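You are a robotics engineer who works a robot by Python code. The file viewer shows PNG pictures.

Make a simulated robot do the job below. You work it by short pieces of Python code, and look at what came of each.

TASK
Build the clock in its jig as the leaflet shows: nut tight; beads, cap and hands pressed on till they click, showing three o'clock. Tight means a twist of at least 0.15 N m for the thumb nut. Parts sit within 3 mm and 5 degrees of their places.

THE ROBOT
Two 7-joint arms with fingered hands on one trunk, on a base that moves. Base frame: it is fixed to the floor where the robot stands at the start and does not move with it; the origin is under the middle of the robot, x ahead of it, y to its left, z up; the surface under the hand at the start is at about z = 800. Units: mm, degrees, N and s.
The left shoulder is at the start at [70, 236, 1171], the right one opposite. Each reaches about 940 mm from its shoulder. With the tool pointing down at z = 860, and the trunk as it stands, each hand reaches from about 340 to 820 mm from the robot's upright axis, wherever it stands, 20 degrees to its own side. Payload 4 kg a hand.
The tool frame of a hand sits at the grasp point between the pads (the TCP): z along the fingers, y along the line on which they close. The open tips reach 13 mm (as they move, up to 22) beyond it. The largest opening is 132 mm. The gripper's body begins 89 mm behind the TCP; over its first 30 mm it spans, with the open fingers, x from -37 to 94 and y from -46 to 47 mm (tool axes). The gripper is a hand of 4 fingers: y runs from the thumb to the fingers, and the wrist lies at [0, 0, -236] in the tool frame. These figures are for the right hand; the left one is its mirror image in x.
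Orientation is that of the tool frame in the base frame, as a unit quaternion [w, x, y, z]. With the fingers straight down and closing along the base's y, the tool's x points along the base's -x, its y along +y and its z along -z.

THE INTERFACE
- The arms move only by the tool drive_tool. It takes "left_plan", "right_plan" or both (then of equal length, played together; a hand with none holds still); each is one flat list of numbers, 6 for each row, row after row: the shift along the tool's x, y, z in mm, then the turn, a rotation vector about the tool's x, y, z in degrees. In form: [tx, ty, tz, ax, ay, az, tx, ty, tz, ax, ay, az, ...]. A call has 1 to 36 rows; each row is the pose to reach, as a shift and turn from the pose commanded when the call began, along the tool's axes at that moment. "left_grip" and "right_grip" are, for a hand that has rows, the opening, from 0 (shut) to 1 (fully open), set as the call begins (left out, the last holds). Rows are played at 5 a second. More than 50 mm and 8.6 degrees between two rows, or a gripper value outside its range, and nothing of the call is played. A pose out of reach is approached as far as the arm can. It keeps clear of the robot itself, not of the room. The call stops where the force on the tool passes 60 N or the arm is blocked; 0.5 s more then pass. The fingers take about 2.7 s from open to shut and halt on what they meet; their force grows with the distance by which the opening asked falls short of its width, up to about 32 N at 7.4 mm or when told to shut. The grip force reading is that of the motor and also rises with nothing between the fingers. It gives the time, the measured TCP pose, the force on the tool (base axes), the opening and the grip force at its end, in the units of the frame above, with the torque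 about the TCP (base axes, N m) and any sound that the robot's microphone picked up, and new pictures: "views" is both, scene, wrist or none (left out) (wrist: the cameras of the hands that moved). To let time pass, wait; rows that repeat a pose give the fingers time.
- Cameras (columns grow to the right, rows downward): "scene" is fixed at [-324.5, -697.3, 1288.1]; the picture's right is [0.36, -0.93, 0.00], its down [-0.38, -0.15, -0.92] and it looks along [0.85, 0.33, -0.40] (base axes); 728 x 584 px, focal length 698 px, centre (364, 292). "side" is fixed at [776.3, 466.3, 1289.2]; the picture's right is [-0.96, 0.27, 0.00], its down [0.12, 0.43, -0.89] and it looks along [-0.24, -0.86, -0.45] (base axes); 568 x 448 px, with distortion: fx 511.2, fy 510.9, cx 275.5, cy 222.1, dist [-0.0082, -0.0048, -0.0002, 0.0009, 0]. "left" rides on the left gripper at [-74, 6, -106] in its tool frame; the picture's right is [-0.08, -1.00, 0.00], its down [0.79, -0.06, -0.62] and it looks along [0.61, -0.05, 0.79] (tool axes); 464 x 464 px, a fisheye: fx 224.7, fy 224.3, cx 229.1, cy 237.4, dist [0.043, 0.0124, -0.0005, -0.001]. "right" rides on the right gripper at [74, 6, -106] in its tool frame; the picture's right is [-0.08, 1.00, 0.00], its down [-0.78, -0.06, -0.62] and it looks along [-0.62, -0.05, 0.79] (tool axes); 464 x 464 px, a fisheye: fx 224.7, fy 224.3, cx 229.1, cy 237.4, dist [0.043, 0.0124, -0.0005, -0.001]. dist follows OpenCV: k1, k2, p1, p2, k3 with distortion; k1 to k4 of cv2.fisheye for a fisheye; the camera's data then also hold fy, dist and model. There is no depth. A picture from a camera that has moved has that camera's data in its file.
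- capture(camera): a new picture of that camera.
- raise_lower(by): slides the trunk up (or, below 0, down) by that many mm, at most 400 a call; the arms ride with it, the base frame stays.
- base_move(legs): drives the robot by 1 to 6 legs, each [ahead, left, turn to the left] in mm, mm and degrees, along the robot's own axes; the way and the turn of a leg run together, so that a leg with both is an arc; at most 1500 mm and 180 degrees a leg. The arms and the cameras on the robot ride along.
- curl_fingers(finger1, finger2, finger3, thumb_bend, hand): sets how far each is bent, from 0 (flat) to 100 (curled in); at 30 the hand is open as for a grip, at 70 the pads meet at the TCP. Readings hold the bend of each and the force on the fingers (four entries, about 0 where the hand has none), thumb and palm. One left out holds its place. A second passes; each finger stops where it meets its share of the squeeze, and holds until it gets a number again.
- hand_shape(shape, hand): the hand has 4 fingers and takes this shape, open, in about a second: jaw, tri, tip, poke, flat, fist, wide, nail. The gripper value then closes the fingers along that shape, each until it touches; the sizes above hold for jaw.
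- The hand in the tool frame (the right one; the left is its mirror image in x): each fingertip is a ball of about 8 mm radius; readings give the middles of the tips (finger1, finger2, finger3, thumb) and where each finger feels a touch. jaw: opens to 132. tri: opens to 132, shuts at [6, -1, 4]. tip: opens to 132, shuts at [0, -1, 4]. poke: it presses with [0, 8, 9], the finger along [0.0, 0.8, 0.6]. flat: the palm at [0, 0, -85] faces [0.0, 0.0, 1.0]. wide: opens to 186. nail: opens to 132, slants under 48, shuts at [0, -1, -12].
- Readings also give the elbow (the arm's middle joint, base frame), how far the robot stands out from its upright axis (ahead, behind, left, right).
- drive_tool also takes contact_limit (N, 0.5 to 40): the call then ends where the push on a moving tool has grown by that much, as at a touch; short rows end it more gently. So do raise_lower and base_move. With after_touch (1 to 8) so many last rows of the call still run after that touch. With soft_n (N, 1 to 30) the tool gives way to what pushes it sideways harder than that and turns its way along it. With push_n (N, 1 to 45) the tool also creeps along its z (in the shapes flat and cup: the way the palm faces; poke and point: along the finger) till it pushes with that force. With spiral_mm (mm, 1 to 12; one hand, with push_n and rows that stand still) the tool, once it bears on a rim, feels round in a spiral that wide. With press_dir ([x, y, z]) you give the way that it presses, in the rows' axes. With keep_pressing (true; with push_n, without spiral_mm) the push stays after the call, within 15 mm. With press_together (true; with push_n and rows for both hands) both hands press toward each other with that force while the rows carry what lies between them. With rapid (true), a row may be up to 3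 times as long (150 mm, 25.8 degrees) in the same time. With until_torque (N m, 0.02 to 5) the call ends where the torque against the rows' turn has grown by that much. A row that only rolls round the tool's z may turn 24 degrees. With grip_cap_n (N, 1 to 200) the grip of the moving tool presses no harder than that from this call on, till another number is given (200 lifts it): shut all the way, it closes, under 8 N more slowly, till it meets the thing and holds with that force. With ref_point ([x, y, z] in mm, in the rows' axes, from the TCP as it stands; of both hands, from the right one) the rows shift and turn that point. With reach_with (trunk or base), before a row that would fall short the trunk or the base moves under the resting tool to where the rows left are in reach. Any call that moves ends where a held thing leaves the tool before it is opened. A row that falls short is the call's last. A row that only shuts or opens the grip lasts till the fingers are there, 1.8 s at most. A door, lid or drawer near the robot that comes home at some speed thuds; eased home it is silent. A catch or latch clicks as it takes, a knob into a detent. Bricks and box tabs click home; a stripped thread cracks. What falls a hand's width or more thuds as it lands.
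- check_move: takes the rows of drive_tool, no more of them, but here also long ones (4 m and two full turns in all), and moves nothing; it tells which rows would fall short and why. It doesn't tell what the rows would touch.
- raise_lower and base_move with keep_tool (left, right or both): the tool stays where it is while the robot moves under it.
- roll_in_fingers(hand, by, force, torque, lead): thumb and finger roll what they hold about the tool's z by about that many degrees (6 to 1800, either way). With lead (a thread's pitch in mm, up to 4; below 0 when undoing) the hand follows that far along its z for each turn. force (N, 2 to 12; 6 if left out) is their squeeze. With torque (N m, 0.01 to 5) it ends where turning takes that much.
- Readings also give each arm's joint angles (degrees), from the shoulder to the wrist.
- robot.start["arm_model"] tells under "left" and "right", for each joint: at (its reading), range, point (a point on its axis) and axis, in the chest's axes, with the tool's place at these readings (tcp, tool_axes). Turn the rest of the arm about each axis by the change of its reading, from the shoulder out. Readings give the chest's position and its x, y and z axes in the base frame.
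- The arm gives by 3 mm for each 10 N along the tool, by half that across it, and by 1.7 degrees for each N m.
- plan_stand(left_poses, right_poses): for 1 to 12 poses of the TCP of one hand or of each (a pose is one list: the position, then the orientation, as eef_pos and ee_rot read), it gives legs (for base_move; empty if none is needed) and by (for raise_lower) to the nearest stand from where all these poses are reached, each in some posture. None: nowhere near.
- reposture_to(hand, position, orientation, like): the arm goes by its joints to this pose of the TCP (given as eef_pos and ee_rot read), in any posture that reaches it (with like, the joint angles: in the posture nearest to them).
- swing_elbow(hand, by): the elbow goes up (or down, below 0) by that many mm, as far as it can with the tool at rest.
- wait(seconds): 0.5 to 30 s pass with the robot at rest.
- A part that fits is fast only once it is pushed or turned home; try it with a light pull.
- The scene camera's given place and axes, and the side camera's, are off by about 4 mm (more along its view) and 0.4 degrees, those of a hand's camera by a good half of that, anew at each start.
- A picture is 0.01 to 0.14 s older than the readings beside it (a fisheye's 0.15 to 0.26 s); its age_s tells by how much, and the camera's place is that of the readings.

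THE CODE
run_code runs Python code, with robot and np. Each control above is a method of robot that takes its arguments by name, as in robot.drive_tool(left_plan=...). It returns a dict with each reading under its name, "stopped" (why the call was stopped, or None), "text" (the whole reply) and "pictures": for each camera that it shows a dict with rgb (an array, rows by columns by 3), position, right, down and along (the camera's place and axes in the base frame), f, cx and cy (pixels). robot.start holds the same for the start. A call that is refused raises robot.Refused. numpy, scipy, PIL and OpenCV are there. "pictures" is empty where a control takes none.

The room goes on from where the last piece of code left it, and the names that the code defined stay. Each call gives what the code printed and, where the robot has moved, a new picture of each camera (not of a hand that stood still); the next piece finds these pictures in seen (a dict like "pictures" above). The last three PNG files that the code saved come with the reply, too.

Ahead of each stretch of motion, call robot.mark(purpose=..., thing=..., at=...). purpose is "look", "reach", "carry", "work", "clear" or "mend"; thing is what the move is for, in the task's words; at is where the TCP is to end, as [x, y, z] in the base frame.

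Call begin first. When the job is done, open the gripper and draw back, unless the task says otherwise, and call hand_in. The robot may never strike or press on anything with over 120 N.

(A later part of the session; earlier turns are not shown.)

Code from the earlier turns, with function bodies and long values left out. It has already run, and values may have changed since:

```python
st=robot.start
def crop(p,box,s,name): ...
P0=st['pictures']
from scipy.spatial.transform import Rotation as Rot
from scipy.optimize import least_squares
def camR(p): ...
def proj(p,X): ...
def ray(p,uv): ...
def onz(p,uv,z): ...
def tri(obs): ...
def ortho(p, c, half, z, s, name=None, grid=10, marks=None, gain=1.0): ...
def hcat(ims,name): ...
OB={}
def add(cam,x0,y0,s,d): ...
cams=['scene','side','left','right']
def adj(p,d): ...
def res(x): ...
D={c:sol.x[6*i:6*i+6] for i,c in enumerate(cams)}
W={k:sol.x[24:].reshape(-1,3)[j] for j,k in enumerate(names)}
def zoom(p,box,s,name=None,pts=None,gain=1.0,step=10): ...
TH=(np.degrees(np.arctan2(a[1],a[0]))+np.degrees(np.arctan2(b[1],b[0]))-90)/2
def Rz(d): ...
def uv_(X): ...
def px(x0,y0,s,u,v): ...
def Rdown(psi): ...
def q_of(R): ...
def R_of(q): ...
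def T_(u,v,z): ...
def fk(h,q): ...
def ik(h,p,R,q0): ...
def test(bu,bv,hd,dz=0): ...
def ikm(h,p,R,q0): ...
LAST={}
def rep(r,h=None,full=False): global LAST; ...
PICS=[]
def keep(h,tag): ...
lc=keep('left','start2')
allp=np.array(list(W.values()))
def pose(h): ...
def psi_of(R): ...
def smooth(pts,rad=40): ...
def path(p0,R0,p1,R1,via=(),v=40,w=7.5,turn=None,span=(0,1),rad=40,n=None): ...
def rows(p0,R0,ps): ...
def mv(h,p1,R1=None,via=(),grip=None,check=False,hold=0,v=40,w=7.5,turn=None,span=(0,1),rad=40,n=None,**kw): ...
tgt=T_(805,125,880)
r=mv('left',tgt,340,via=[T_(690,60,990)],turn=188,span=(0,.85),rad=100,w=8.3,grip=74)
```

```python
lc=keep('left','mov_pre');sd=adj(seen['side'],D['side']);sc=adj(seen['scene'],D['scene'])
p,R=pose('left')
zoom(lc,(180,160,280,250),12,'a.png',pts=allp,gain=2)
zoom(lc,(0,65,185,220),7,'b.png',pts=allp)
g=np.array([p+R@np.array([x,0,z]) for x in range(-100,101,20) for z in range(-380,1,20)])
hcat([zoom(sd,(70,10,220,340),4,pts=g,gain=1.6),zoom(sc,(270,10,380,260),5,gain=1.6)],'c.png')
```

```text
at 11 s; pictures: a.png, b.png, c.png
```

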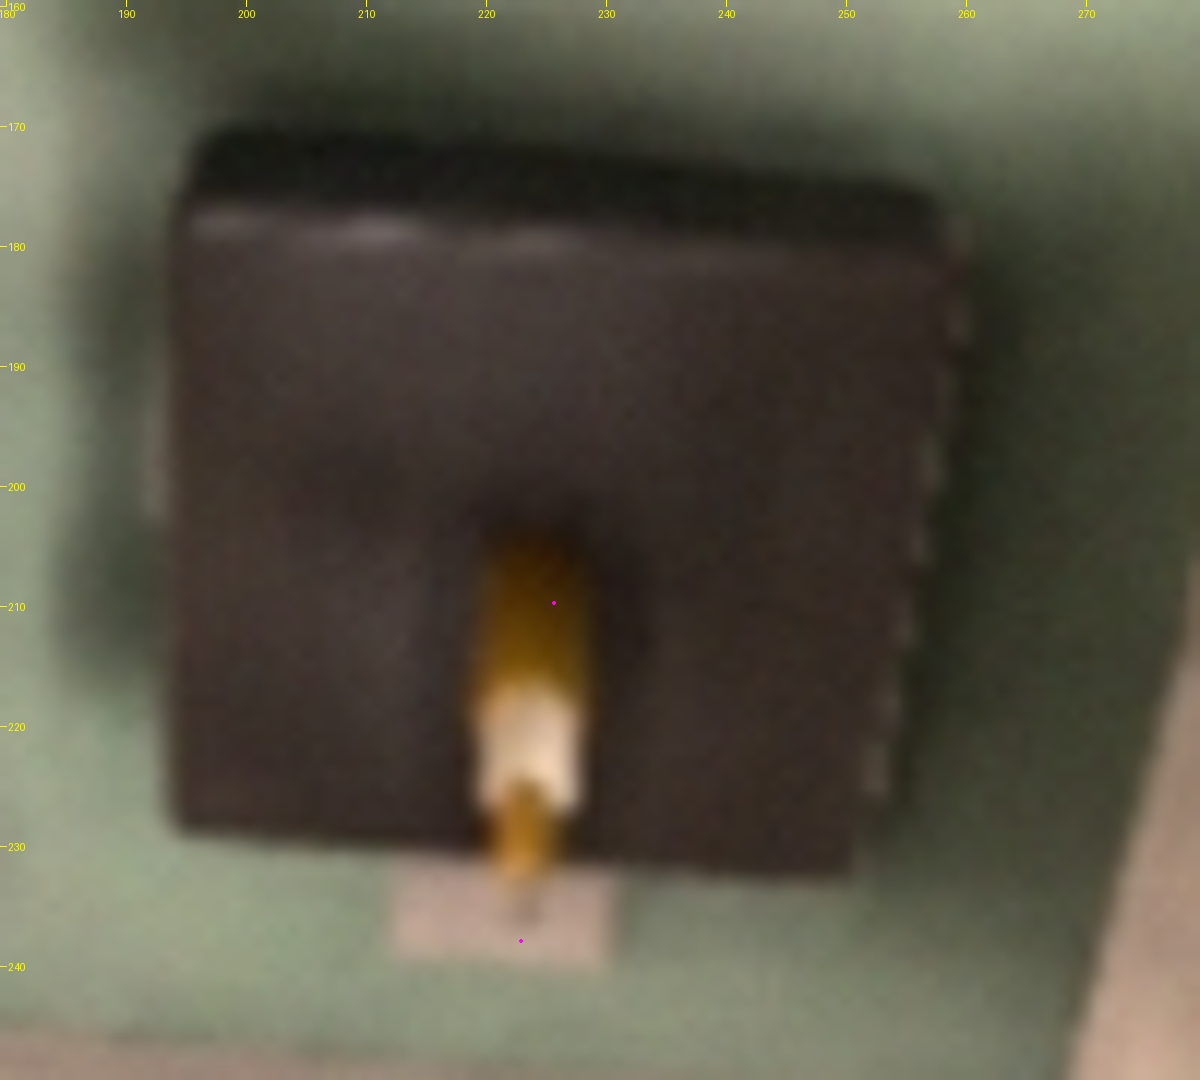

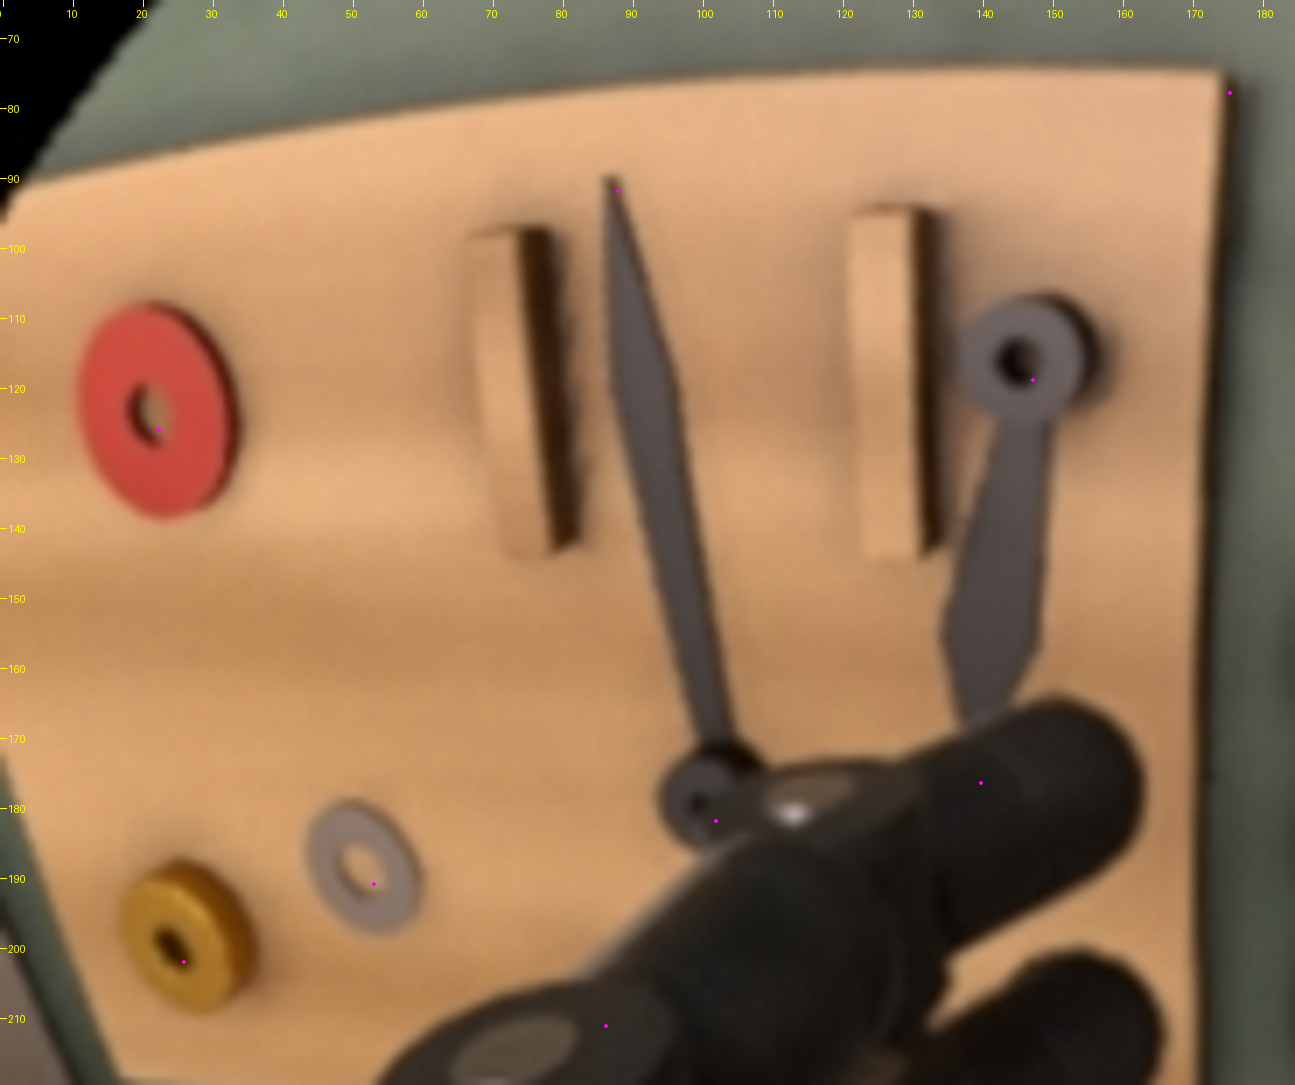

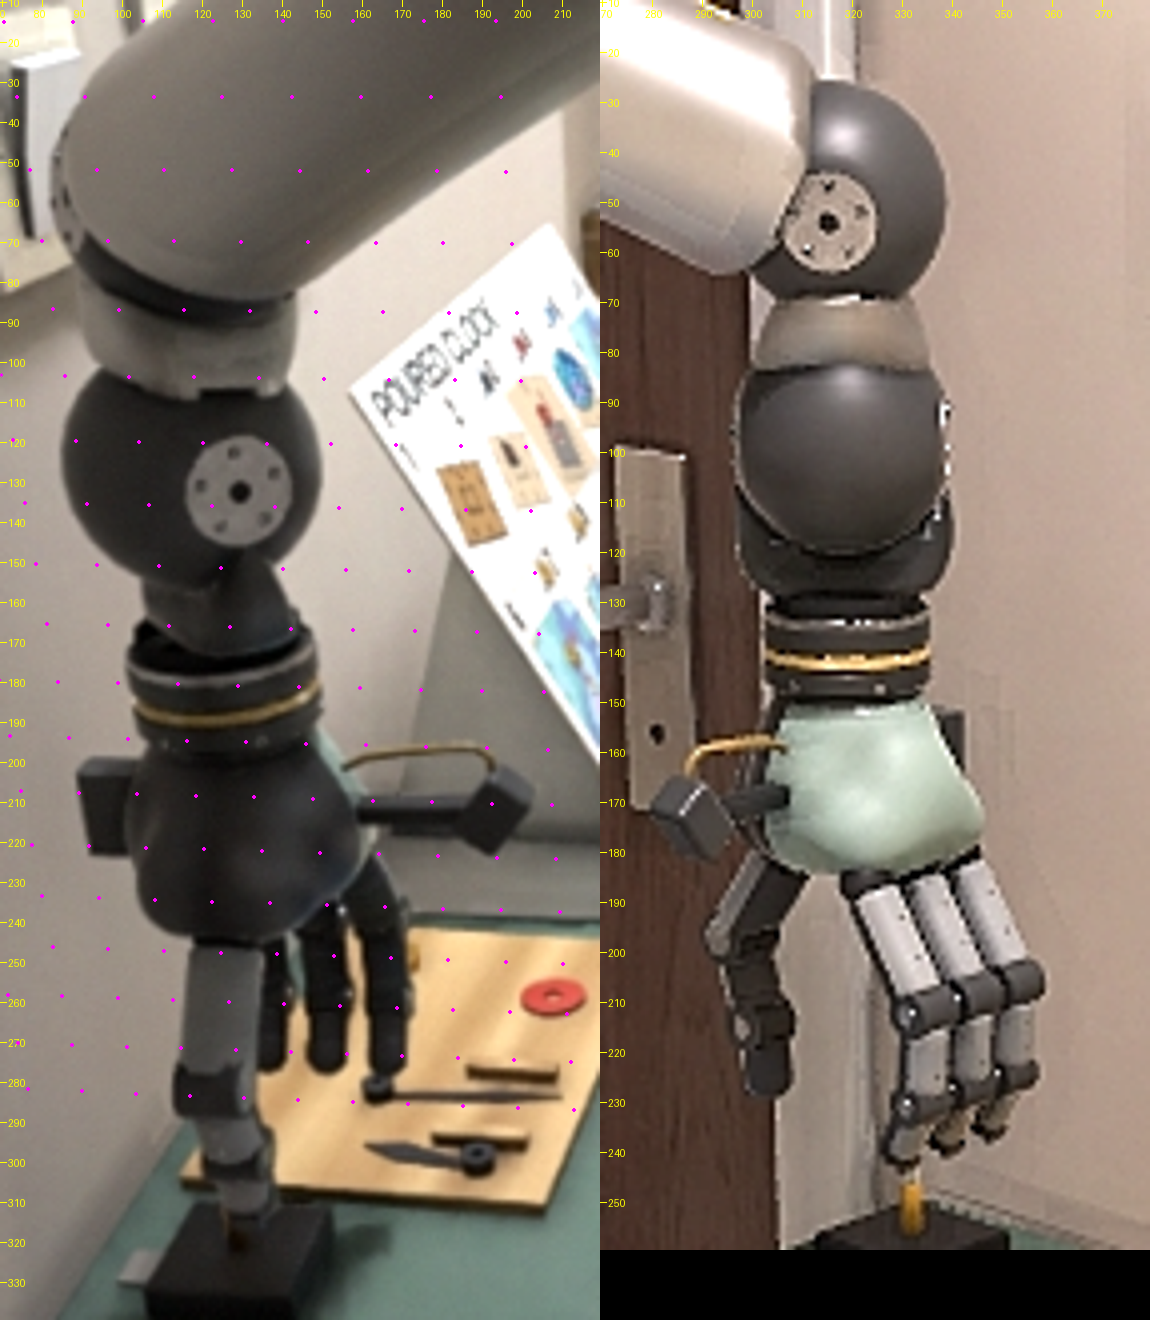

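```python
from scipy.sparse import lil_matrix
VIEWS={c:dict(cam=c,p=P0[c],obs={k:OB[k][c] for k in OB if c in OB[k]},tool=(np.array(st[c+'_eef_pos']),R_of(st[c+'_ee_rot'])) if c in('left','right') else None) for c in cams}
for pc in PICS:
    VIEWS[pc['h']+'_'+pc['tag']]=dict(cam=pc['h'],p=pc['p'],obs={},tool=(np.array(pc['r'][pc['h']+'_eef_pos']),R_of(pc['r'][pc['h']+'_ee_rot'])))
def keep(h,tag):
    p=seen[h];VIEWS[h+'_'+tag]=dict(cam=h,p=p,obs={},tool=pose(h),r=LAST);return adj(p,D[h])
def addv(v,x0,y0,s,d):
    for k,(a,b) in d.items():VIEWS[v]['obs'][k]=px(x0,y0,s,a,b)
addv('left_start2',45,0,8,dict(cap=(743,268),steel=(929,329),nut=(1104,252),red=(1032,624),mhub=(640,440),hhub=(492,708),tpp=(381,243),tmm=(1305,758),tmp=(456,848),stip=(93,476),mpp=(106,408),mmp=(146,616),mmm=(325,560),mpm=(290,343)))
addv('left_start2',180,100,6,dict(spp=(101,111),spm=(724,110),smp=(149,639),smm=(665,634),jpp=(49,67),jpm=(773,67),jmp=(116,679),jmm=(700,670),b20=(951,349),b21=(1079,357),b22=(1199,370),b23=(1306,382),b10=(924,493),b11=(1047,497),b12=(1159,502),b13=(1267,510),b00=(893,620),b01=(1014,624),b02=(1124,626),b03=(1224,628)))
addv('left_mov_pre',0,65,7,dict(red=(155,411),steel=(365,867),nut=(177,943),hhub=(1022,360),mhub=(703,802),mtip=(612,177),tmp=(1224,70)))
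addv('left_mov_pre',180,160,12,dict(mmm=(172,212),mmp=(968,268),mpp=(865,885),mpm=(166,833),stip=(520,925)))
addv('side',90,235,9,dict(mpp=(143,873),mmp=(472,893),mmm=(572,690),mpm=(255,677)))
addv('scene',130,225,5,dict(mmp=(916,165),mmm=(1012,192),mpm=(1109,152)))
def vcam(v,Dc=None,e=None):
    V_=VIEWS[v];q=adj(V_['p'],D[V_['cam']] if Dc is None else Dc)
    e=V_.get('e') if e is None else e
    if V_['tool'] is not None and e is not None:
        Re=Rot.from_rotvec(np.radians(e[3:])).as_matrix();t=V_['tool'][0]
        q['position']=t+e[:3]+Re@(q['position']-t)
        for k in('right','down','along'):q[k]=Re@q[k]
    return q
def BA(sp=.4,sr=.1,show=True):
    global D,W
    vs=[v for v in VIEWS if VIEWS[v]['obs']];hv=[v for v in vs if VIEWS[v]['tool'] is not None]
    cnt={}
    for v in vs:
        for k in VIEWS[v]['obs']:cnt[k]=cnt.get(k,0)+1
    nm=[k for k in cnt if cnt[k]>1];ix={k:i for i,k in enumerate(nm)}
    X0=[W[k] if k in W else tri([(vcam(v),VIEWS[v]['obs'][k]) for v in vs if k in VIEWS[v]['obs']])[0] for k in nm]
    o=24+6*len(hv)
    x0=np.r_[np.ravel([D[c] for c in cams]),np.ravel([VIEWS[v].get('e',np.zeros(6)) for v in hv]),np.ravel(X0)]
    sig=np.r_[np.ravel([np.array([2.5,2.5,4,.3,.3,.3])*(1 if i<2 else .55) for i in range(4)]),np.tile([sp]*3+[sr]*3,len(hv))]
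    ids={v:[ix[k] for k in VIEWS[v]['obs'] if k in ix] for v in vs};ob={v:np.array([VIEWS[v]['obs'][nm[i]] for i in ids[v]]) for v in vs}
    vs=[v for v in vs if ids[v]]
    TP=[(v,VIEWS[v]['tips']) for v in VIEWS if 'tips' in VIEWS[v]]
    def f(x):
        r=[x[:o]/sig];X=x[o:].reshape(-1,3)
        for v in vs:
            ci=cams.index(VIEWS[v]['cam']);e=x[24+6*hv.index(v):][:6] if v in hv else None
            r.append(((proj(vcam(v,x[6*ci:6*ci+6],e),X[ids[v]])-ob[v])/.35).ravel())
        for v,tp in TP:
            ci=cams.index(VIEWS[v]['cam']);t,R=VIEWS[v]['tool']
            r.append(((proj(adj(VIEWS[v]['p'],x[6*ci:6*ci+6]),[t+R@np.array(a) for a,b in tp])-np.array([b for a,b in tp]))/.7).ravel())
        return np.concatenate(r)
    n=len(f(x0));S=lil_matrix((n,len(x0)),dtype=int)
    for i in range(o):S[i,i]=1
    k=o
    for v in vs:
        ci=cams.index(VIEWS[v]['cam'])
        for i in ids[v]:
            S[k:k+2,6*ci:6*ci+6]=1;S[k:k+2,o+3*i:o+3*i+3]=1
            if v in hv:j=24+6*hv.index(v);S[k:k+2,j:j+6]=1
            k+=2
    S[k:,12:24]=1
    from scipy.optimize._numdiff import approx_derivative,group_columns
    S=S.tocsr();g=group_columns(S)
    s=least_squares(f,x0,jac=lambda x:approx_derivative(f,x,method='2-point',abs_step=1e-4,sparsity=(S,g)).toarray(),loss='soft_l1',max_nfev=30)
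    D={c:s.x[6*i:6*i+6] for i,c in enumerate(cams)}
    for i,v in enumerate(hv):VIEWS[v]['e']=s.x[24+6*i:][:6]
    for k in nm:W[k]=s.x[o+3*ix[k]:][:3]
    if show:
        print(D)
        for v in vs:
            e=proj(vcam(v),[W[nm[i]] for i in ids[v]])-ob[v];m=np.linalg.norm(e,axis=1)
            print(v,len(e),'rms %.2f'%np.sqrt((m**2).mean()),nm[ids[v][m.argmax()]],'%.2f'%m.max(),VIEWS[v].get('e'))
BA()
for k in ['mpp','mmp','mmm','mpm','stip','red','steel','nut','cap','hhub','mhub','spp','smp','smm','spm','tmp','dc']:print(k,W[k])
MC=np.mean([W[k] for k in ['mpp','mmp','mmm','mpm']],0);print(MC)
lc=vcam('left_mov_pre')
ortho(lc,MC,45,MC[2],10,'a.png',gain=2,marks=[MC[:2]])
tips=[p+R@np.array(t) for t in LAST['left_fingertips']]
zoom(adj(seen['left'],D['left']),(120,155,340,270),6,'b.png',pts=tips,gain=2)
```

```text
{'scene': array([ 2.51, -0.17, -2.49, -0.  ,  0.23,  0.19]), 'side': array([-0.69,  0.72,  0.63,  0.12, -0.09, -0.22]), 'left': array([1.67, 1.15, 1.33, 0.05, 0.03, 0.16]), 'right': array([ 2.11, -0.07,  0.26,  0.04, -0.1 , -0.02])}
scene 65 rms 0.29 mmp 1.48 None
side 63 rms 0.25 mpm 0.86 None
left 39 rms 0.21 jpm 0.51 [ 0.08  0.02  0.22 -0.05 -0.03 -0.03]
right 51 rms 0.39 p1 1.12 [ 0.01  0.1  -0.01  0.02 -0.02  0.  ]
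left_start2 34 rms 0.38 stip 0.95 [-0.15 -0.05 -0.23  0.03  0.03 -0.04]
left_mov_pre 12 rms 0.45 mmm 1.35 [ 0.04 -0.01  0.02 -0.1   0.02  0.14]
mpp [ 854.23 -167.51  813.31]
mmp [ 804.07 -149.34  812.53]
mmm [ 784.65 -200.13  812.97]
mpm [ 835.26 -219.05  812.68]
stip [ 819.87 -184.55  855.41]
red [ 677.09 -341.17  807.75]
steel [ 749.06 -350.59  806.17]
nut [ 744.11 -392.01  812.86]
cap [ 782.9  -321.13  810.  ]
hhub [ 726.55 -218.99  813.05]
mhub [ 760.26 -282.93  812.78]
spp [ 590.36 -345.34  805.63]
smp [ 408.68 -274.77  806.04]
smm [ 338.65 -457.24  805.77]
spm [ 520.25 -527.58  805.53]
tmp [ 704.75 -189.68  804.47]
dc [538.26 -97.56 832.2 ]
[ 819.55 -184.01  812.87]
at 11 s; pictures: a.png, b.png
```

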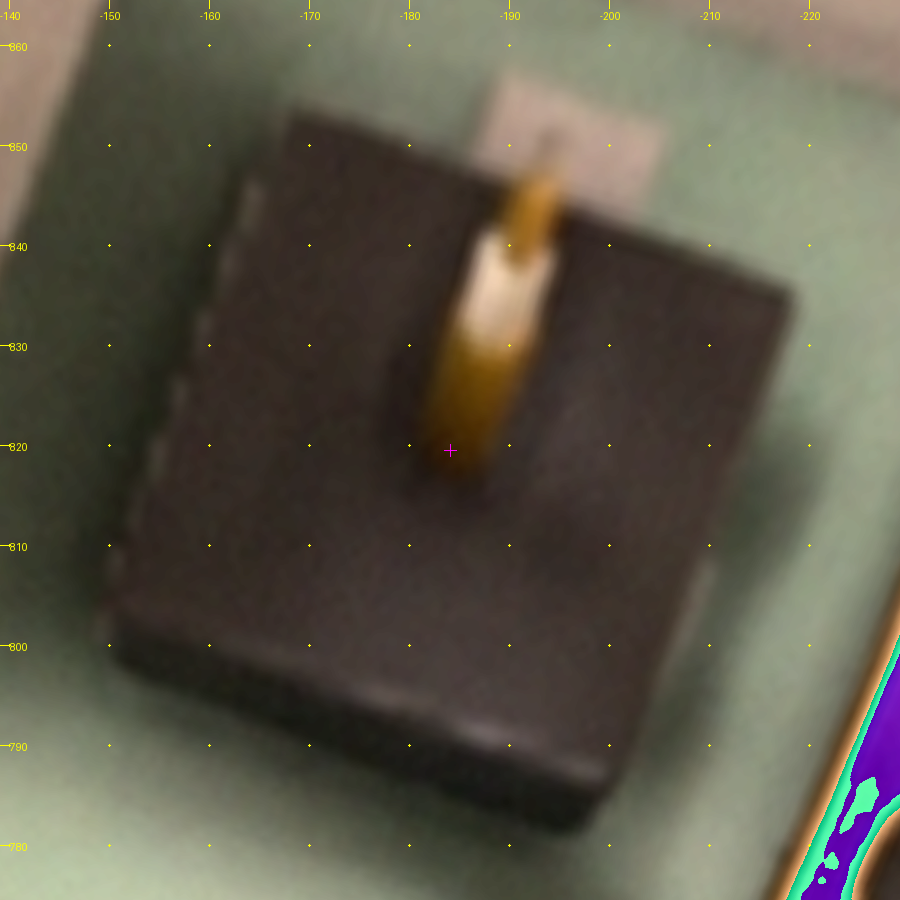

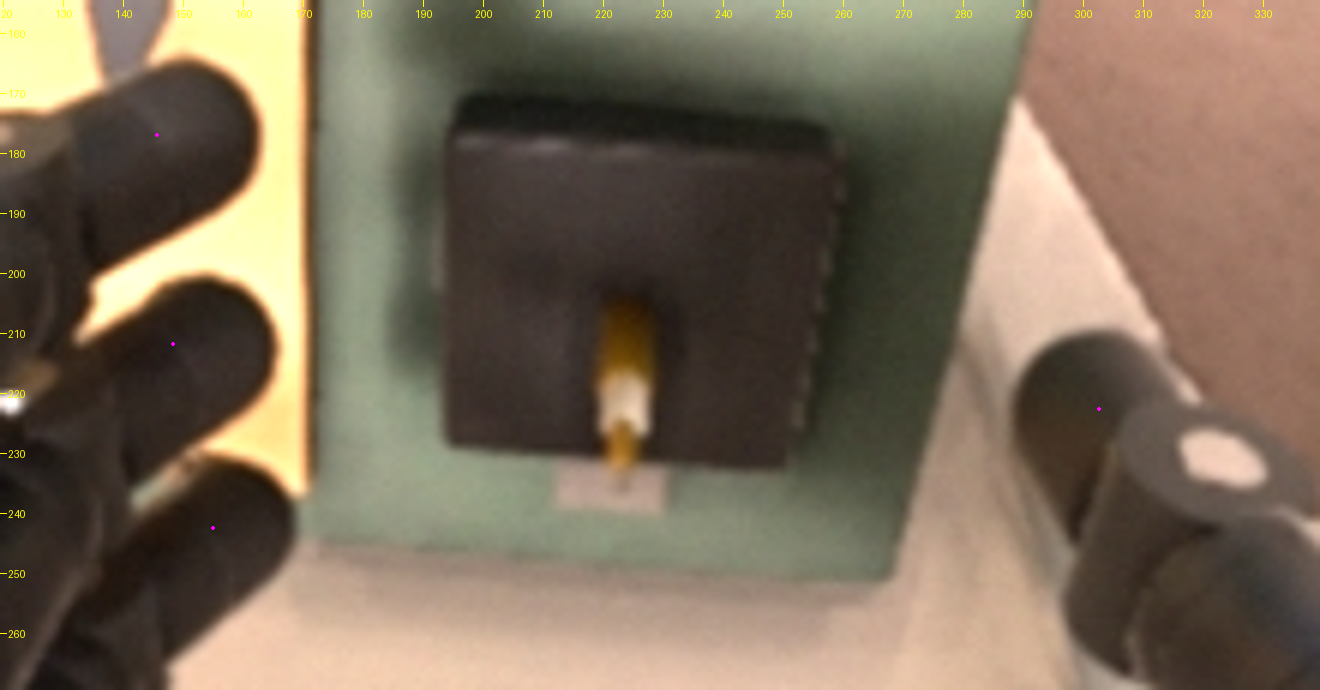

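```python
g=np.array([819.5,-184.0,815.5])
r=mv('left',g,339.8,via=[g+[0,0,35]],grip=69,v=25,rad=25)
print(r['left_fingertips'])
def grip(h,w,cap=None,n=1,**kw):
    a={h+'_plan':[0.]*6*n,h+'_grip':float(np.clip(w/132,0,1))}
    if cap:a['grip_cap_n']=cap
    r=rep(robot.drive_tool(**a,**kw),h);print('   tips',r[h+'_fingertips']);return r
if np.linalg.norm(np.array(r['left_eef_pos'])-g)<2 and not r['stopped']:
    r=grip('left',0,cap=12)
```

```text
t 13.2 stopped None ["left joints allow a turn about the tool's z of: [230.0, -150.0]"]
  left [ 819.6 -180.6  814.7] psi 340.1 z [-0.002, -0.002, -1.0] F [-0.7, 0.0, 0.2] M [-0.02, -0.01, -0.02] w 67.8 gf 0.1 ff [0.0, 0.1, 0.0, 0.1, 0.0, 0.1]
   err [ 0.1  3.4 -0.8] rows 5 q [83.3, 29.0, -119.0, 60.5, -58.6, 9.9, 43.1]
[[-22.4, 42.2, 4.5], [0.0, 41.5, 4.9], [22.7, 41.8, 4.5], [-0.6, -43.6, 3.2]]
at 13 s; pictures: scene, left, side
```

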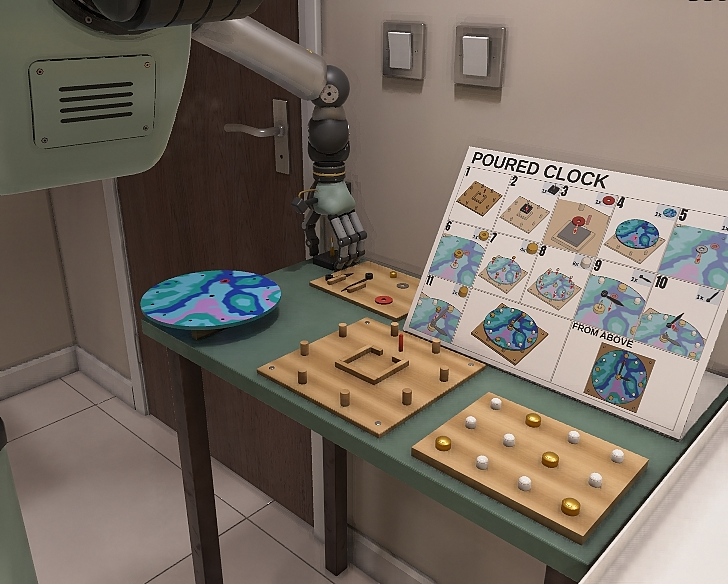

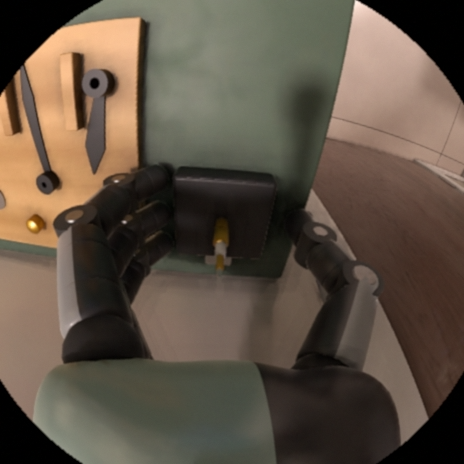

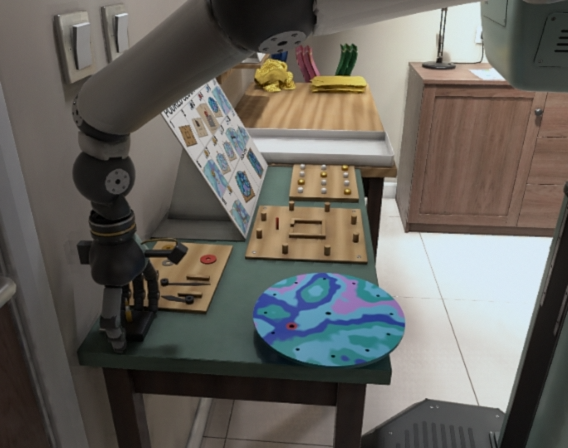

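```python
c=robot.capture(camera='left');print(c.keys());print(c['text'])
pp=c['pictures']['left'];p,R=pose('left')
print(R.T@(pp['position']-p),R.T@(seen['left']['position']-p))
for v in VIEWS:
    if VIEWS[v]['tool'] is not None:
        t,R_=VIEWS[v]['tool'];print(v,R_.T@(VIEWS[v]['p']['position']-t),(R_.T@camR(VIEWS[v]['p']).T).round(4).ravel())
print(LAST['text'])
lc=keep('left','mov_at')
zoom(lc,(0,10,330,290),4,'a.png',pts=np.array(list(W.values())),gain=1.5)
```

```text
dict_keys(['stopped', 'text', 'taken', 'pictures'])
taken
[ -72.65    5.14 -106.97] [ -72.65    5.14 -106.97]
left [ -73.49    7.01 -105.43] [-0.08  0.79  0.61 -1.   -0.06 -0.05 -0.   -0.62  0.79]
right [  74.51    5.31 -106.94] [-0.08 -0.79 -0.61  1.   -0.06 -0.05  0.   -0.62  0.79]
left_start2 [ -74.67    4.67 -105.15] [-0.08  0.78  0.62 -1.   -0.06 -0.05 -0.   -0.62  0.79]
right_start2 [  73.24    3.93 -106.82] [-0.08 -0.78 -0.62  1.   -0.06 -0.05 -0.   -0.62  0.79]
left_mov_pre [ -72.38    5.39 -105.47] [-0.08  0.79  0.61 -1.   -0.06 -0.05 -0.   -0.62  0.79]
t: 13.2
left_eef_pos: [819.6, -180.6, 814.7]
left_ee_rot: [0.001, 0.985, -0.173, -0.001]
left_ft_force: [-0.7, 0.0, 0.2]
left_moment: [-0.02, -0.01, -0.02]
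left_grip_width: 67.8
left_grasp_force: 0.1
left_shape: jaw
left_bend: [49.0, 49.0, 49.0, 49.0]
left_finger forces: [0.0, 0.1, 0.0, 0.1, 0.0, 0.1]
left_fingertips: [[-22.4, 42.2, 4.5], [0.0, 41.5, 4.9], [22.7, 41.8, 4.5], [-0.6, -43.6, 3.2]]
left_joint angles: [83.3, 29.0, -119.0, 60.5, -58.6, 9.9, 43.1]
left_elbow: [645.7, 4.1, 1270.9]
right_eef_pos: [233.1, -793.7, 1294.5]
right_ee_rot: [-0.001, 0.235, 0.972, 0.0]
right_ft_force: [-0.6, 0.6, -0.5]
right_moment: [0.02, 0.0, 0.03]
right_grip_width: 131.8
right_grasp_force: 0.0
right_shape: jaw
right_bend: [30.0, 30.0, 30.0, 30.0]
right_finger forces: [0.0, 0.1, 0.0, 0.0, 0.0, 0.1]
right_fingertips: [[22.8, 73.9, 5.4], [-0.1, 74.3, 5.1], [-23.1, 74.3, 4.9], [-0.3, -74.7, 3.6]]
right_joint angles: [4.0, 142.6, -6.1, 100.9, -76.5, 51.2, 12.4]
right_elbow: [3.0, -595.3, 1597.0]
left joints allow a turn about the tool's z of: [230.0, -150.0]
trunk travel left (down, up): [-801.0, 139.0]
robot x, y, heading: [133.4, -158.9, -27.0]
stands out: [676.0, 288.0, 461.0, 607.0]
chest position: [134.5, -160.8, 1321.3]
chest axes: [[0.8893, -0.4574, -0.0032], [0.4574, 0.8893, 0.0006], [0.0026, -0.002, 1.0]]
at 13 s; pictures: a.png
```

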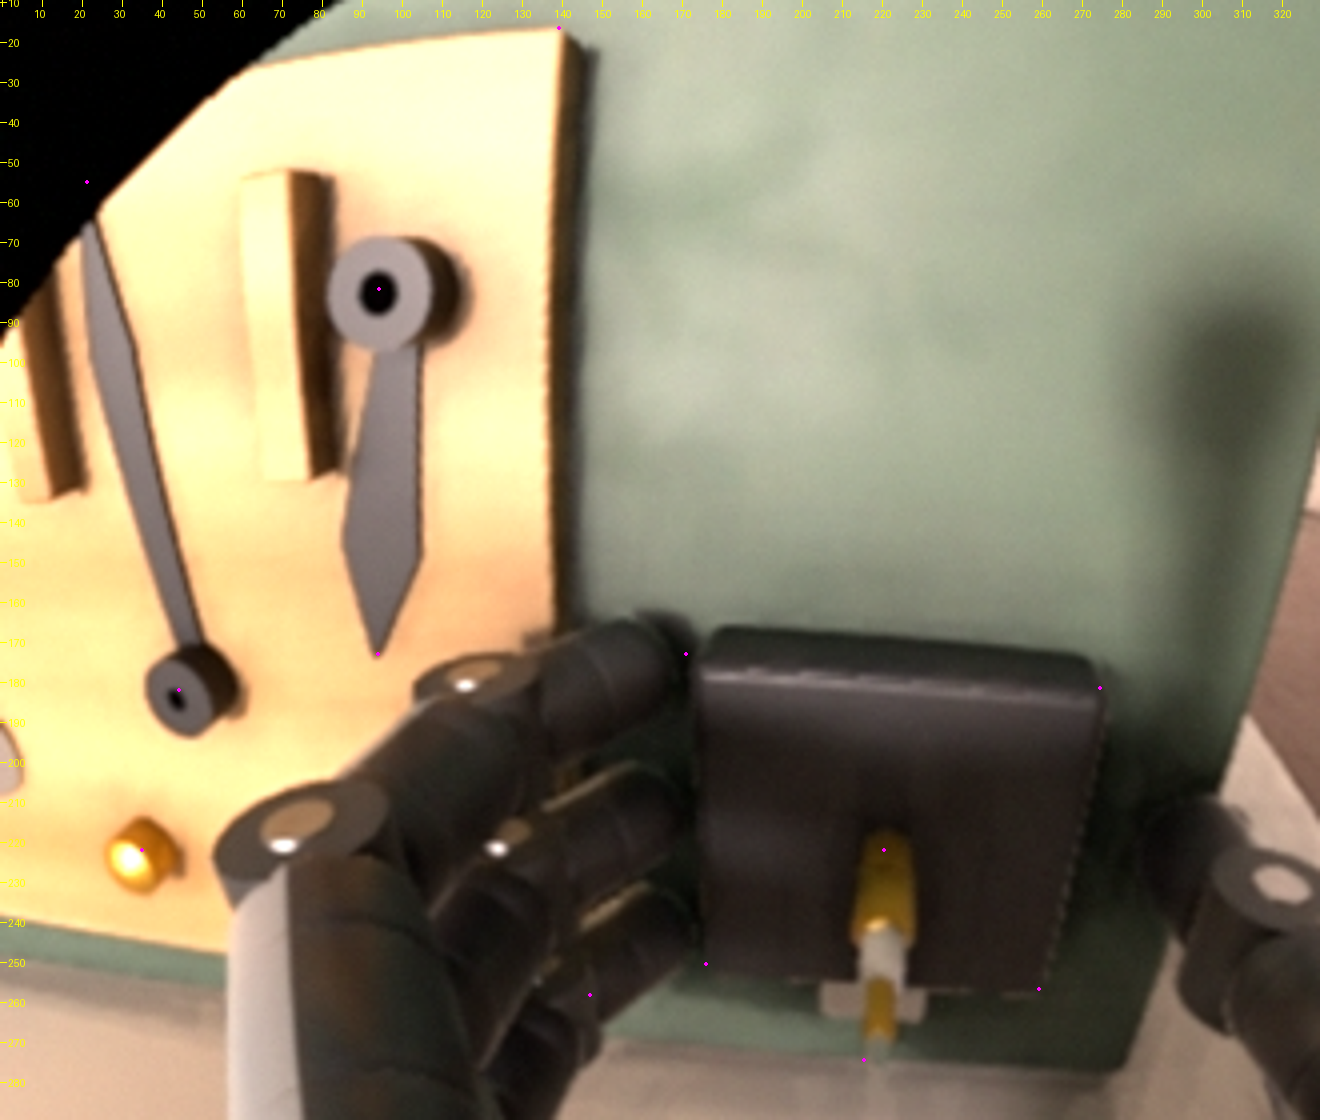

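```python
OFF={'left':[],'right':[]};MAT={'left':[],'right':[]}
for v in VIEWS:
    if VIEWS[v]['tool'] is not None:
        t,R_=VIEWS[v]['tool'];h=VIEWS[v]['cam'];OFF[h].append(R_.T@(VIEWS[v]['p']['position']-t));MAT[h].append(R_.T@camR(VIEWS[v]['p']).T)
CO={'left':np.array([-73.7,5.7,-105.9]),'right':np.array([73.7,5.7,-105.9])}
CM={h:Rot.from_matrix(np.array(MAT[h])).mean().as_matrix() for h in MAT}
_pc={}
def cam(h):
    key=(h,LAST['t'])
    if key not in _pc:
        _pc[key]=pp=robot.capture(camera=h)['pictures'][h]
        if h in OFF:
            R_=R_of(LAST[h+'_ee_rot']);OFF[h].append(R_.T@(pp['position']-np.array(LAST[h+'_eef_pos'])));MAT[h].append(R_.T@camR(pp).T)
    return _pc[key]
def pose(h):
    pp=cam(h);R=camR(pp).T@CM[h].T;return pp['position']-R@CO[h],R
def keep(h,tag):
    p=robot.capture(camera=h)['pictures'][h];VIEWS[h+'_'+tag]=dict(cam=h,p=p,obs={},tool=pose(h) if h in OFF else None,r=LAST);return adj(p,D[h])
def mv(h,p1,R1=None,via=(),grip=None,check=False,hold=0,v=40,w=7.5,turn=None,span=(0,1),rad=40,n=None,**kw):
    p0,R0=pose(h);p1=np.array(p1,float)
    if R1 is None:R1=R0
    elif np.isscalar(R1):R1=Rdown(R1)
    ps=path(p0,R0,p1,R1,via,v,w,turn,span,rad,n);ps+=[ps[-1]]*hold
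    a={h+'_plan':rows(p0,R0,ps)}
    if check:
        t=robot.check_move(**a)['text'];print(len(ps),'rows',t);return t
    if grip is not None:a[h+'_grip']=float(np.clip(grip/132,0,1))
    r=rep(robot.drive_tool(**a,**kw),h);p,R=pose(h)
    print('   pose',p,'err',p-p1,'rot err',np.degrees(Rot.from_matrix(R@R1.T).as_rotvec()),'rows',len(ps),'q',r[h+'_joint angles']);return r
addv('left_mov_at',0,10,4,dict(hhub=(378,292),mhub=(177,698),htip=(377,659),cap=(141,855),tmp=(562,25),stip=(877,1062)))
r=grip('left',0,cap=12)
print(pose('left'))
```

```text
t 14.9 stopped None ["left joints allow a turn about the tool's z of: [230.0, -150.0]"]
  left [ 819.7 -180.8  814.6] psi 340.1 z [-0.002, -0.002, -1.0] F [-0.2, 0.5, 0.6] M [-0.04, 0.0, -0.03] w 51.2 gf 11.4 ff [4.0, 3.9, 3.8, 0.0, 11.7, 0.0]
   tips [[-22.9, 32.9, 5.1], [0.1, 33.4, 5.1], [23.0, 33.9, 5.6], [-0.5, -35.1, 2.7]]
(array([ 820.85, -180.85,  815.78]), array([[ 0.94, -0.34, -0.  ],
       [-0.34, -0.94, -0.  ],
       [-0.  ,  0.  , -1.  ]]))
at 15 s; pictures: scene, left, side
```

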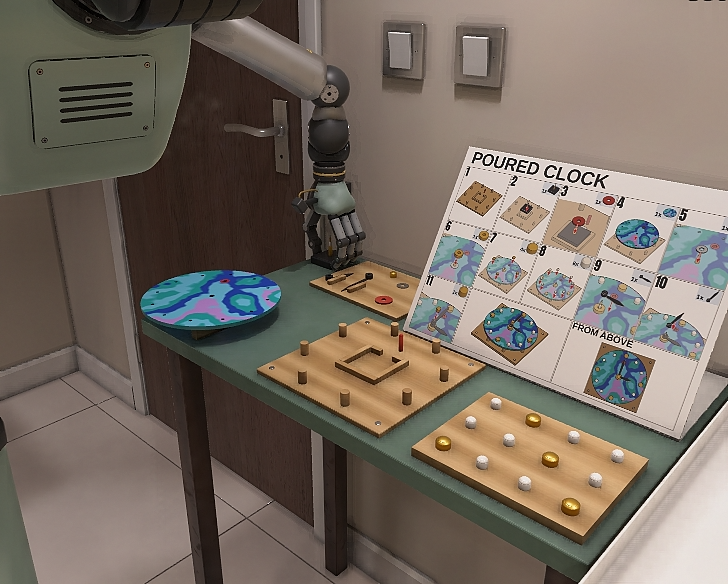

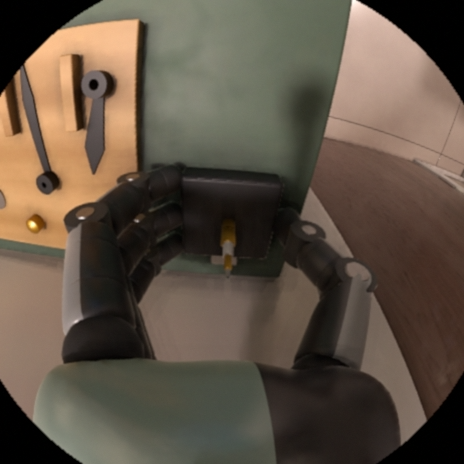

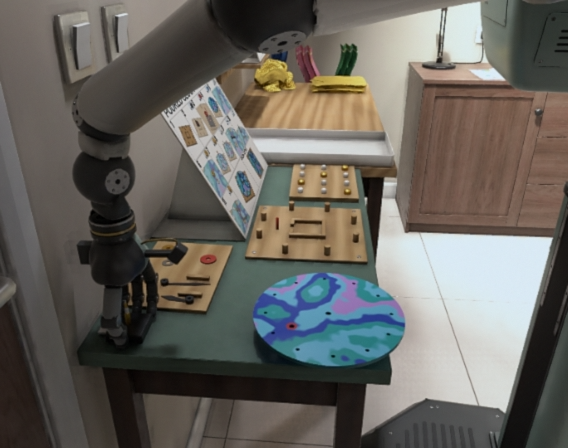

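```python
lc=keep('left','mov_grip')
JC=np.mean([W[k] for k in ['spp','smp','smm','spm']],0);print(JC)
robot.mark(purpose='carry',thing='clock movement',at=[464,-402,825])
p,R=pose('left')
tg=np.r_[JC[:2],842]-Rdown(338.85)@np.array([-.2,-.8,0])
r=mv('left',tg,338.85,via=[p+[-4,0,60],tg+[0,0,35]],rad=45,v=40)
lc=keep('left','mov_jig')
zoom(lc,(60,40,400,330),4,'a.png',pts=np.array(list(W.values())),gain=1.2)
```

```text
[ 464.49 -401.23  805.74]
t 18.1 stopped None ["left joints allow a turn about the tool's z of: [210.0, -80.0]"]
  left [ 461.6 -402.3  842. ] psi 338.7 z [0.005, 0.003, -1.0] F [0.3, 0.9, -1.1] M [-0.03, -0.04, 0.03] w 51.1 gf 11.2 ff [3.9, 3.8, 3.9, 0.0, 11.6, 0.1]
   pose [ 461.73 -403.69  840.87] err [-2.66 -1.64 -1.13] rot err [ 0.17 -0.11 -0.19] rows 14 q [83.3, -2.2, -112.5, 92.0, -68.2, -7.6, 99.9]
at 18 s; pictures: scene, left, side, a.png
```

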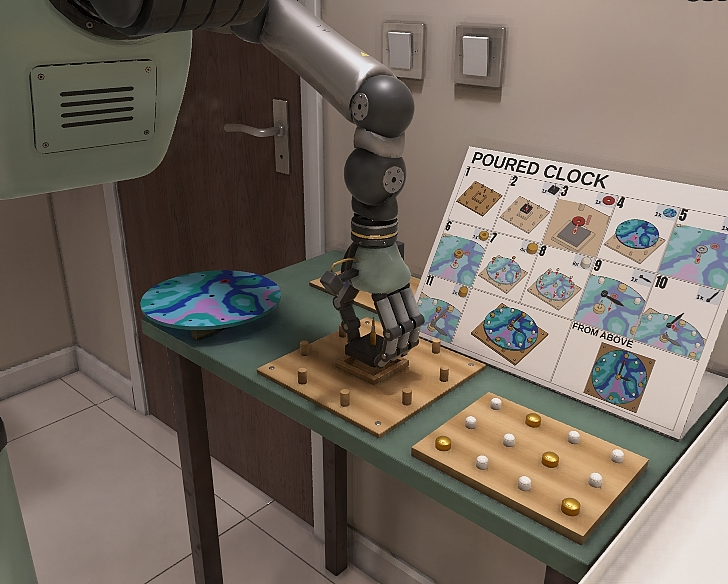

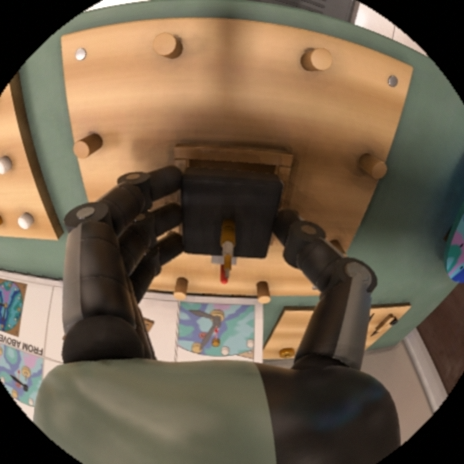

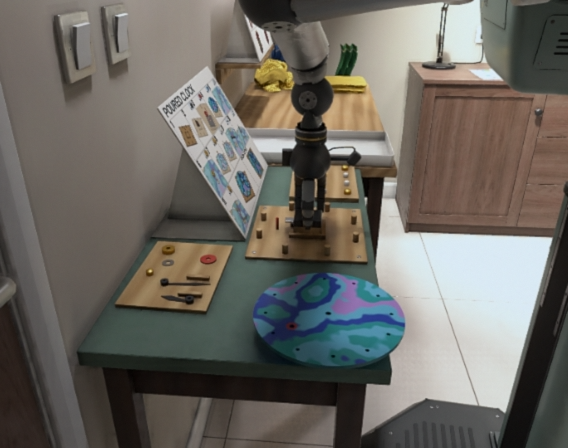

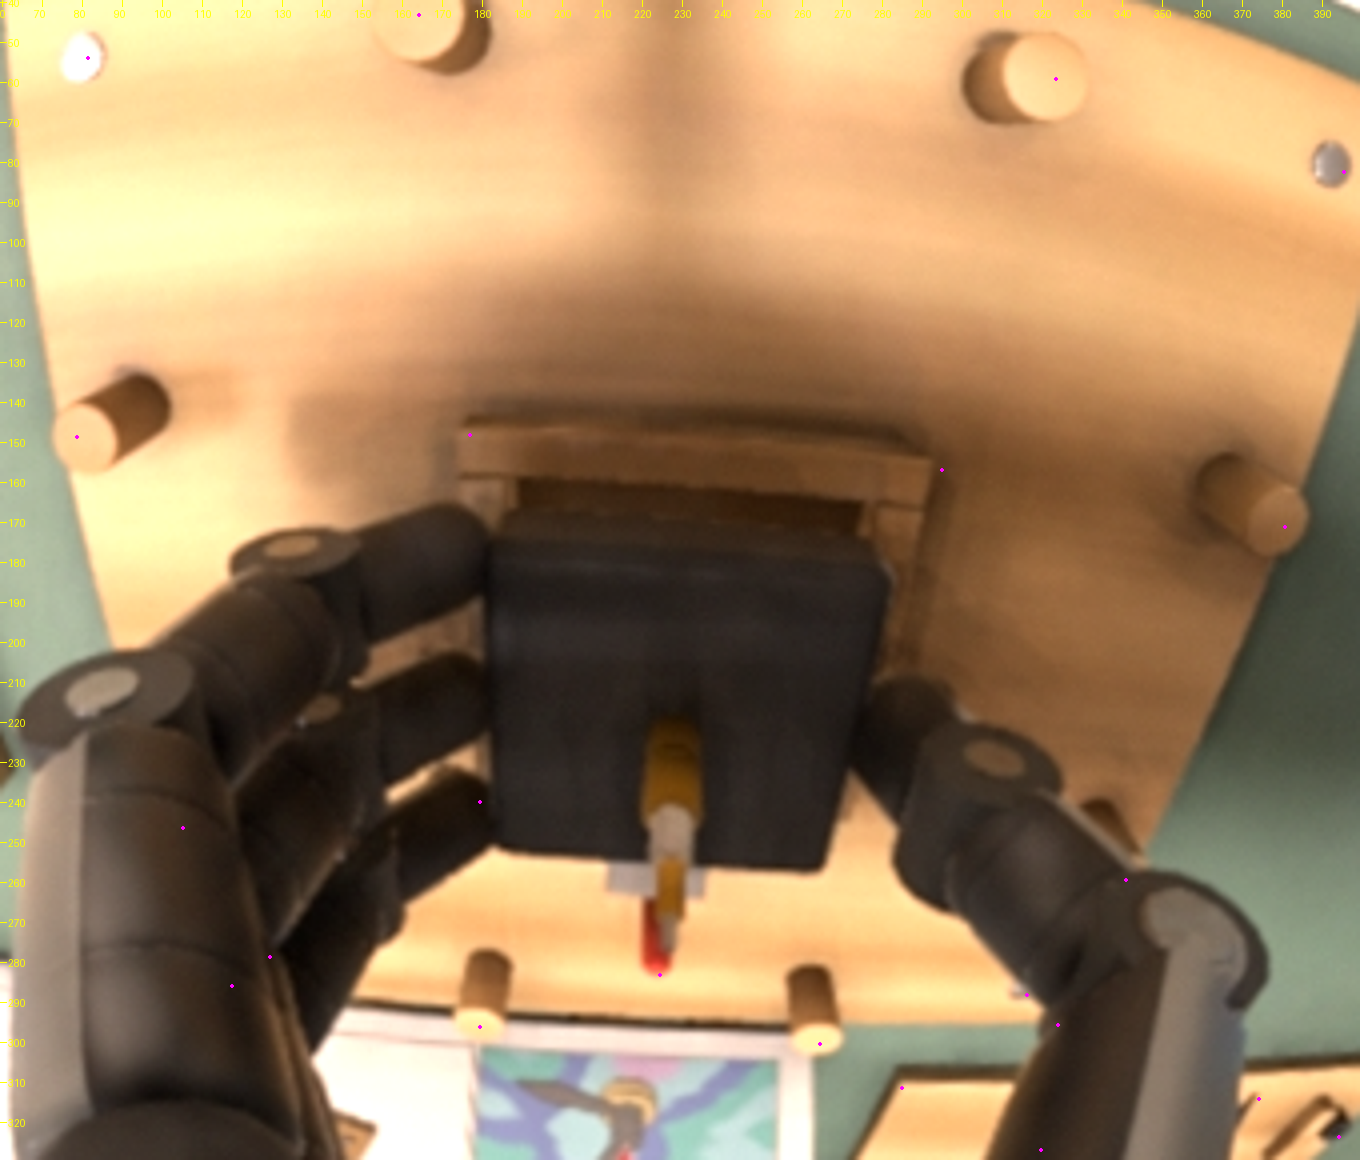

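```python
addv('left_mov_jig',60,40,4,dict(smm=(82,57),smp=(1331,164),p3=(1044,76),p5=(84,438),p2=(1279,519),p7=(479,1026),p0=(816,1038),pin=(657,966),fmm=(459,427),fmp=(933,459)))
BA()
JC=np.mean([W[k] for k in ['spp','smp','smm','spm']],0);print('JC',JC,np.mean([W['p%d'%i] for i in range(8)],0))
for k in ['fmm','fmp','fpm','pin']:print(k,uv_(W[k]-np.r_[JC[:2],0]))
lc=vcam('left_mov_jig')
for uvp in [(517,478),(862,502),(459,427),(933,459)]:print(uv_(onz(lc,px(60,40,4,*uvp),813.3)-np.r_[JC[:2],0]))
p,R=pose('left');print(p,OFF['left'])
def box(c,yaw,hw,zs,n=12):
    o=[]
    for z in zs:
        for t in np.linspace(-hw,hw,n):
            for a in [(t,hw),(t,-hw),(hw,t),(-hw,t)]:o.append(np.r_[c[:2],0]+Rz(yaw)@np.array([a[0],a[1],z]))
    return np.array(o)
mc=p+R@np.array([-.2,-.8,0])
zoom(lc,(165,135,305,290),8,'a.png',pts=np.r_[box(JC,TH,28.3,[813.3]),box(mc,psi_of(R),27.5,[p[2]-1.2]),[mc+[0,0,z] for z in range(0,42,4)]],gain=2)
sd=adj(seen['side'],D['side']);sc=adj(seen['scene'],D['scene'])
hcat([zoom(sd,(280,195,340,245),12,gain=1.8,pts=box(mc,psi_of(R),27.5,[p[2]-1.2],3)),zoom(sc,(330,320,420,390),10,gain=1.8,pts=box(mc,psi_of(R),27.5,[p[2]-1.2,p[2]-16.7],3))],'b.png')
```

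```text
{'scene': array([ 2.61,  0.65, -4.36, -0.04,  0.22,  0.27]), 'side': array([-0.29,  1.3 , -0.57,  0.08, -0.07, -0.26]), 'left': array([ 1.4 ,  1.56,  1.08,  0.03, -0.03,  0.06]), 'right': array([ 1.55, -0.33, -0.57,  0.07, -0.07,  0.  ])}
scene 65 rms 0.30 mmp 1.48 None
side 63 rms 0.26 mpm 0.84 None
left 39 rms 0.22 jpm 0.53 [ 0.05  0.14  0.13  0.02 -0.01  0.01]
right 51 rms 0.45 p7 1.44 [-0.03  0.09 -0.    0.01 -0.03  0.01]
left_start2 34 rms 0.37 mmm 0.79 [-0.13 -0.18 -0.09  0.03 -0.02  0.02]
left_mov_pre 12 rms 0.50 mmm 1.26 [ 0.    0.19  0.   -0.22  0.03  0.25]
left_mov_at 6 rms 0.26 mhub 0.45 [-0.16 -0.54 -0.75  0.14 -0.06 -0.05]
left_mov_jig 10 rms 0.18 pin 0.32 [ 0.31  0.14  0.68  0.04 -0.01 -0.08]
JC [ 464.17 -402.01  805.55] [ 463.66 -402.38  824.1 ]
fmm [-35.85 -36.42 812.68]
fmp [-36.52  36.4  813.59]
fpm [ 35.34 -36.76 813.87]
pin [ 61.62  -0.1  831.47]
[-28.05 -27.4  813.3 ]
[-28.1   26.46 813.3 ]
[-36.06 -36.3  813.3 ]
[-36.54  36.47 813.3 ]
[ 461.73 -403.69  840.87] [array([ -73.49,    7.01, -105.43]), array([ -74.67,    4.67, -105.15]), array([ -72.38,    5.39, -105.47]), array([ -72.65,    5.14, -106.97]), array([ -72.65,    5.14, -107.07]), array([ -72.82,    6.8 , -104.97])]
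at 18 s; pictures: a.png, b.png
```

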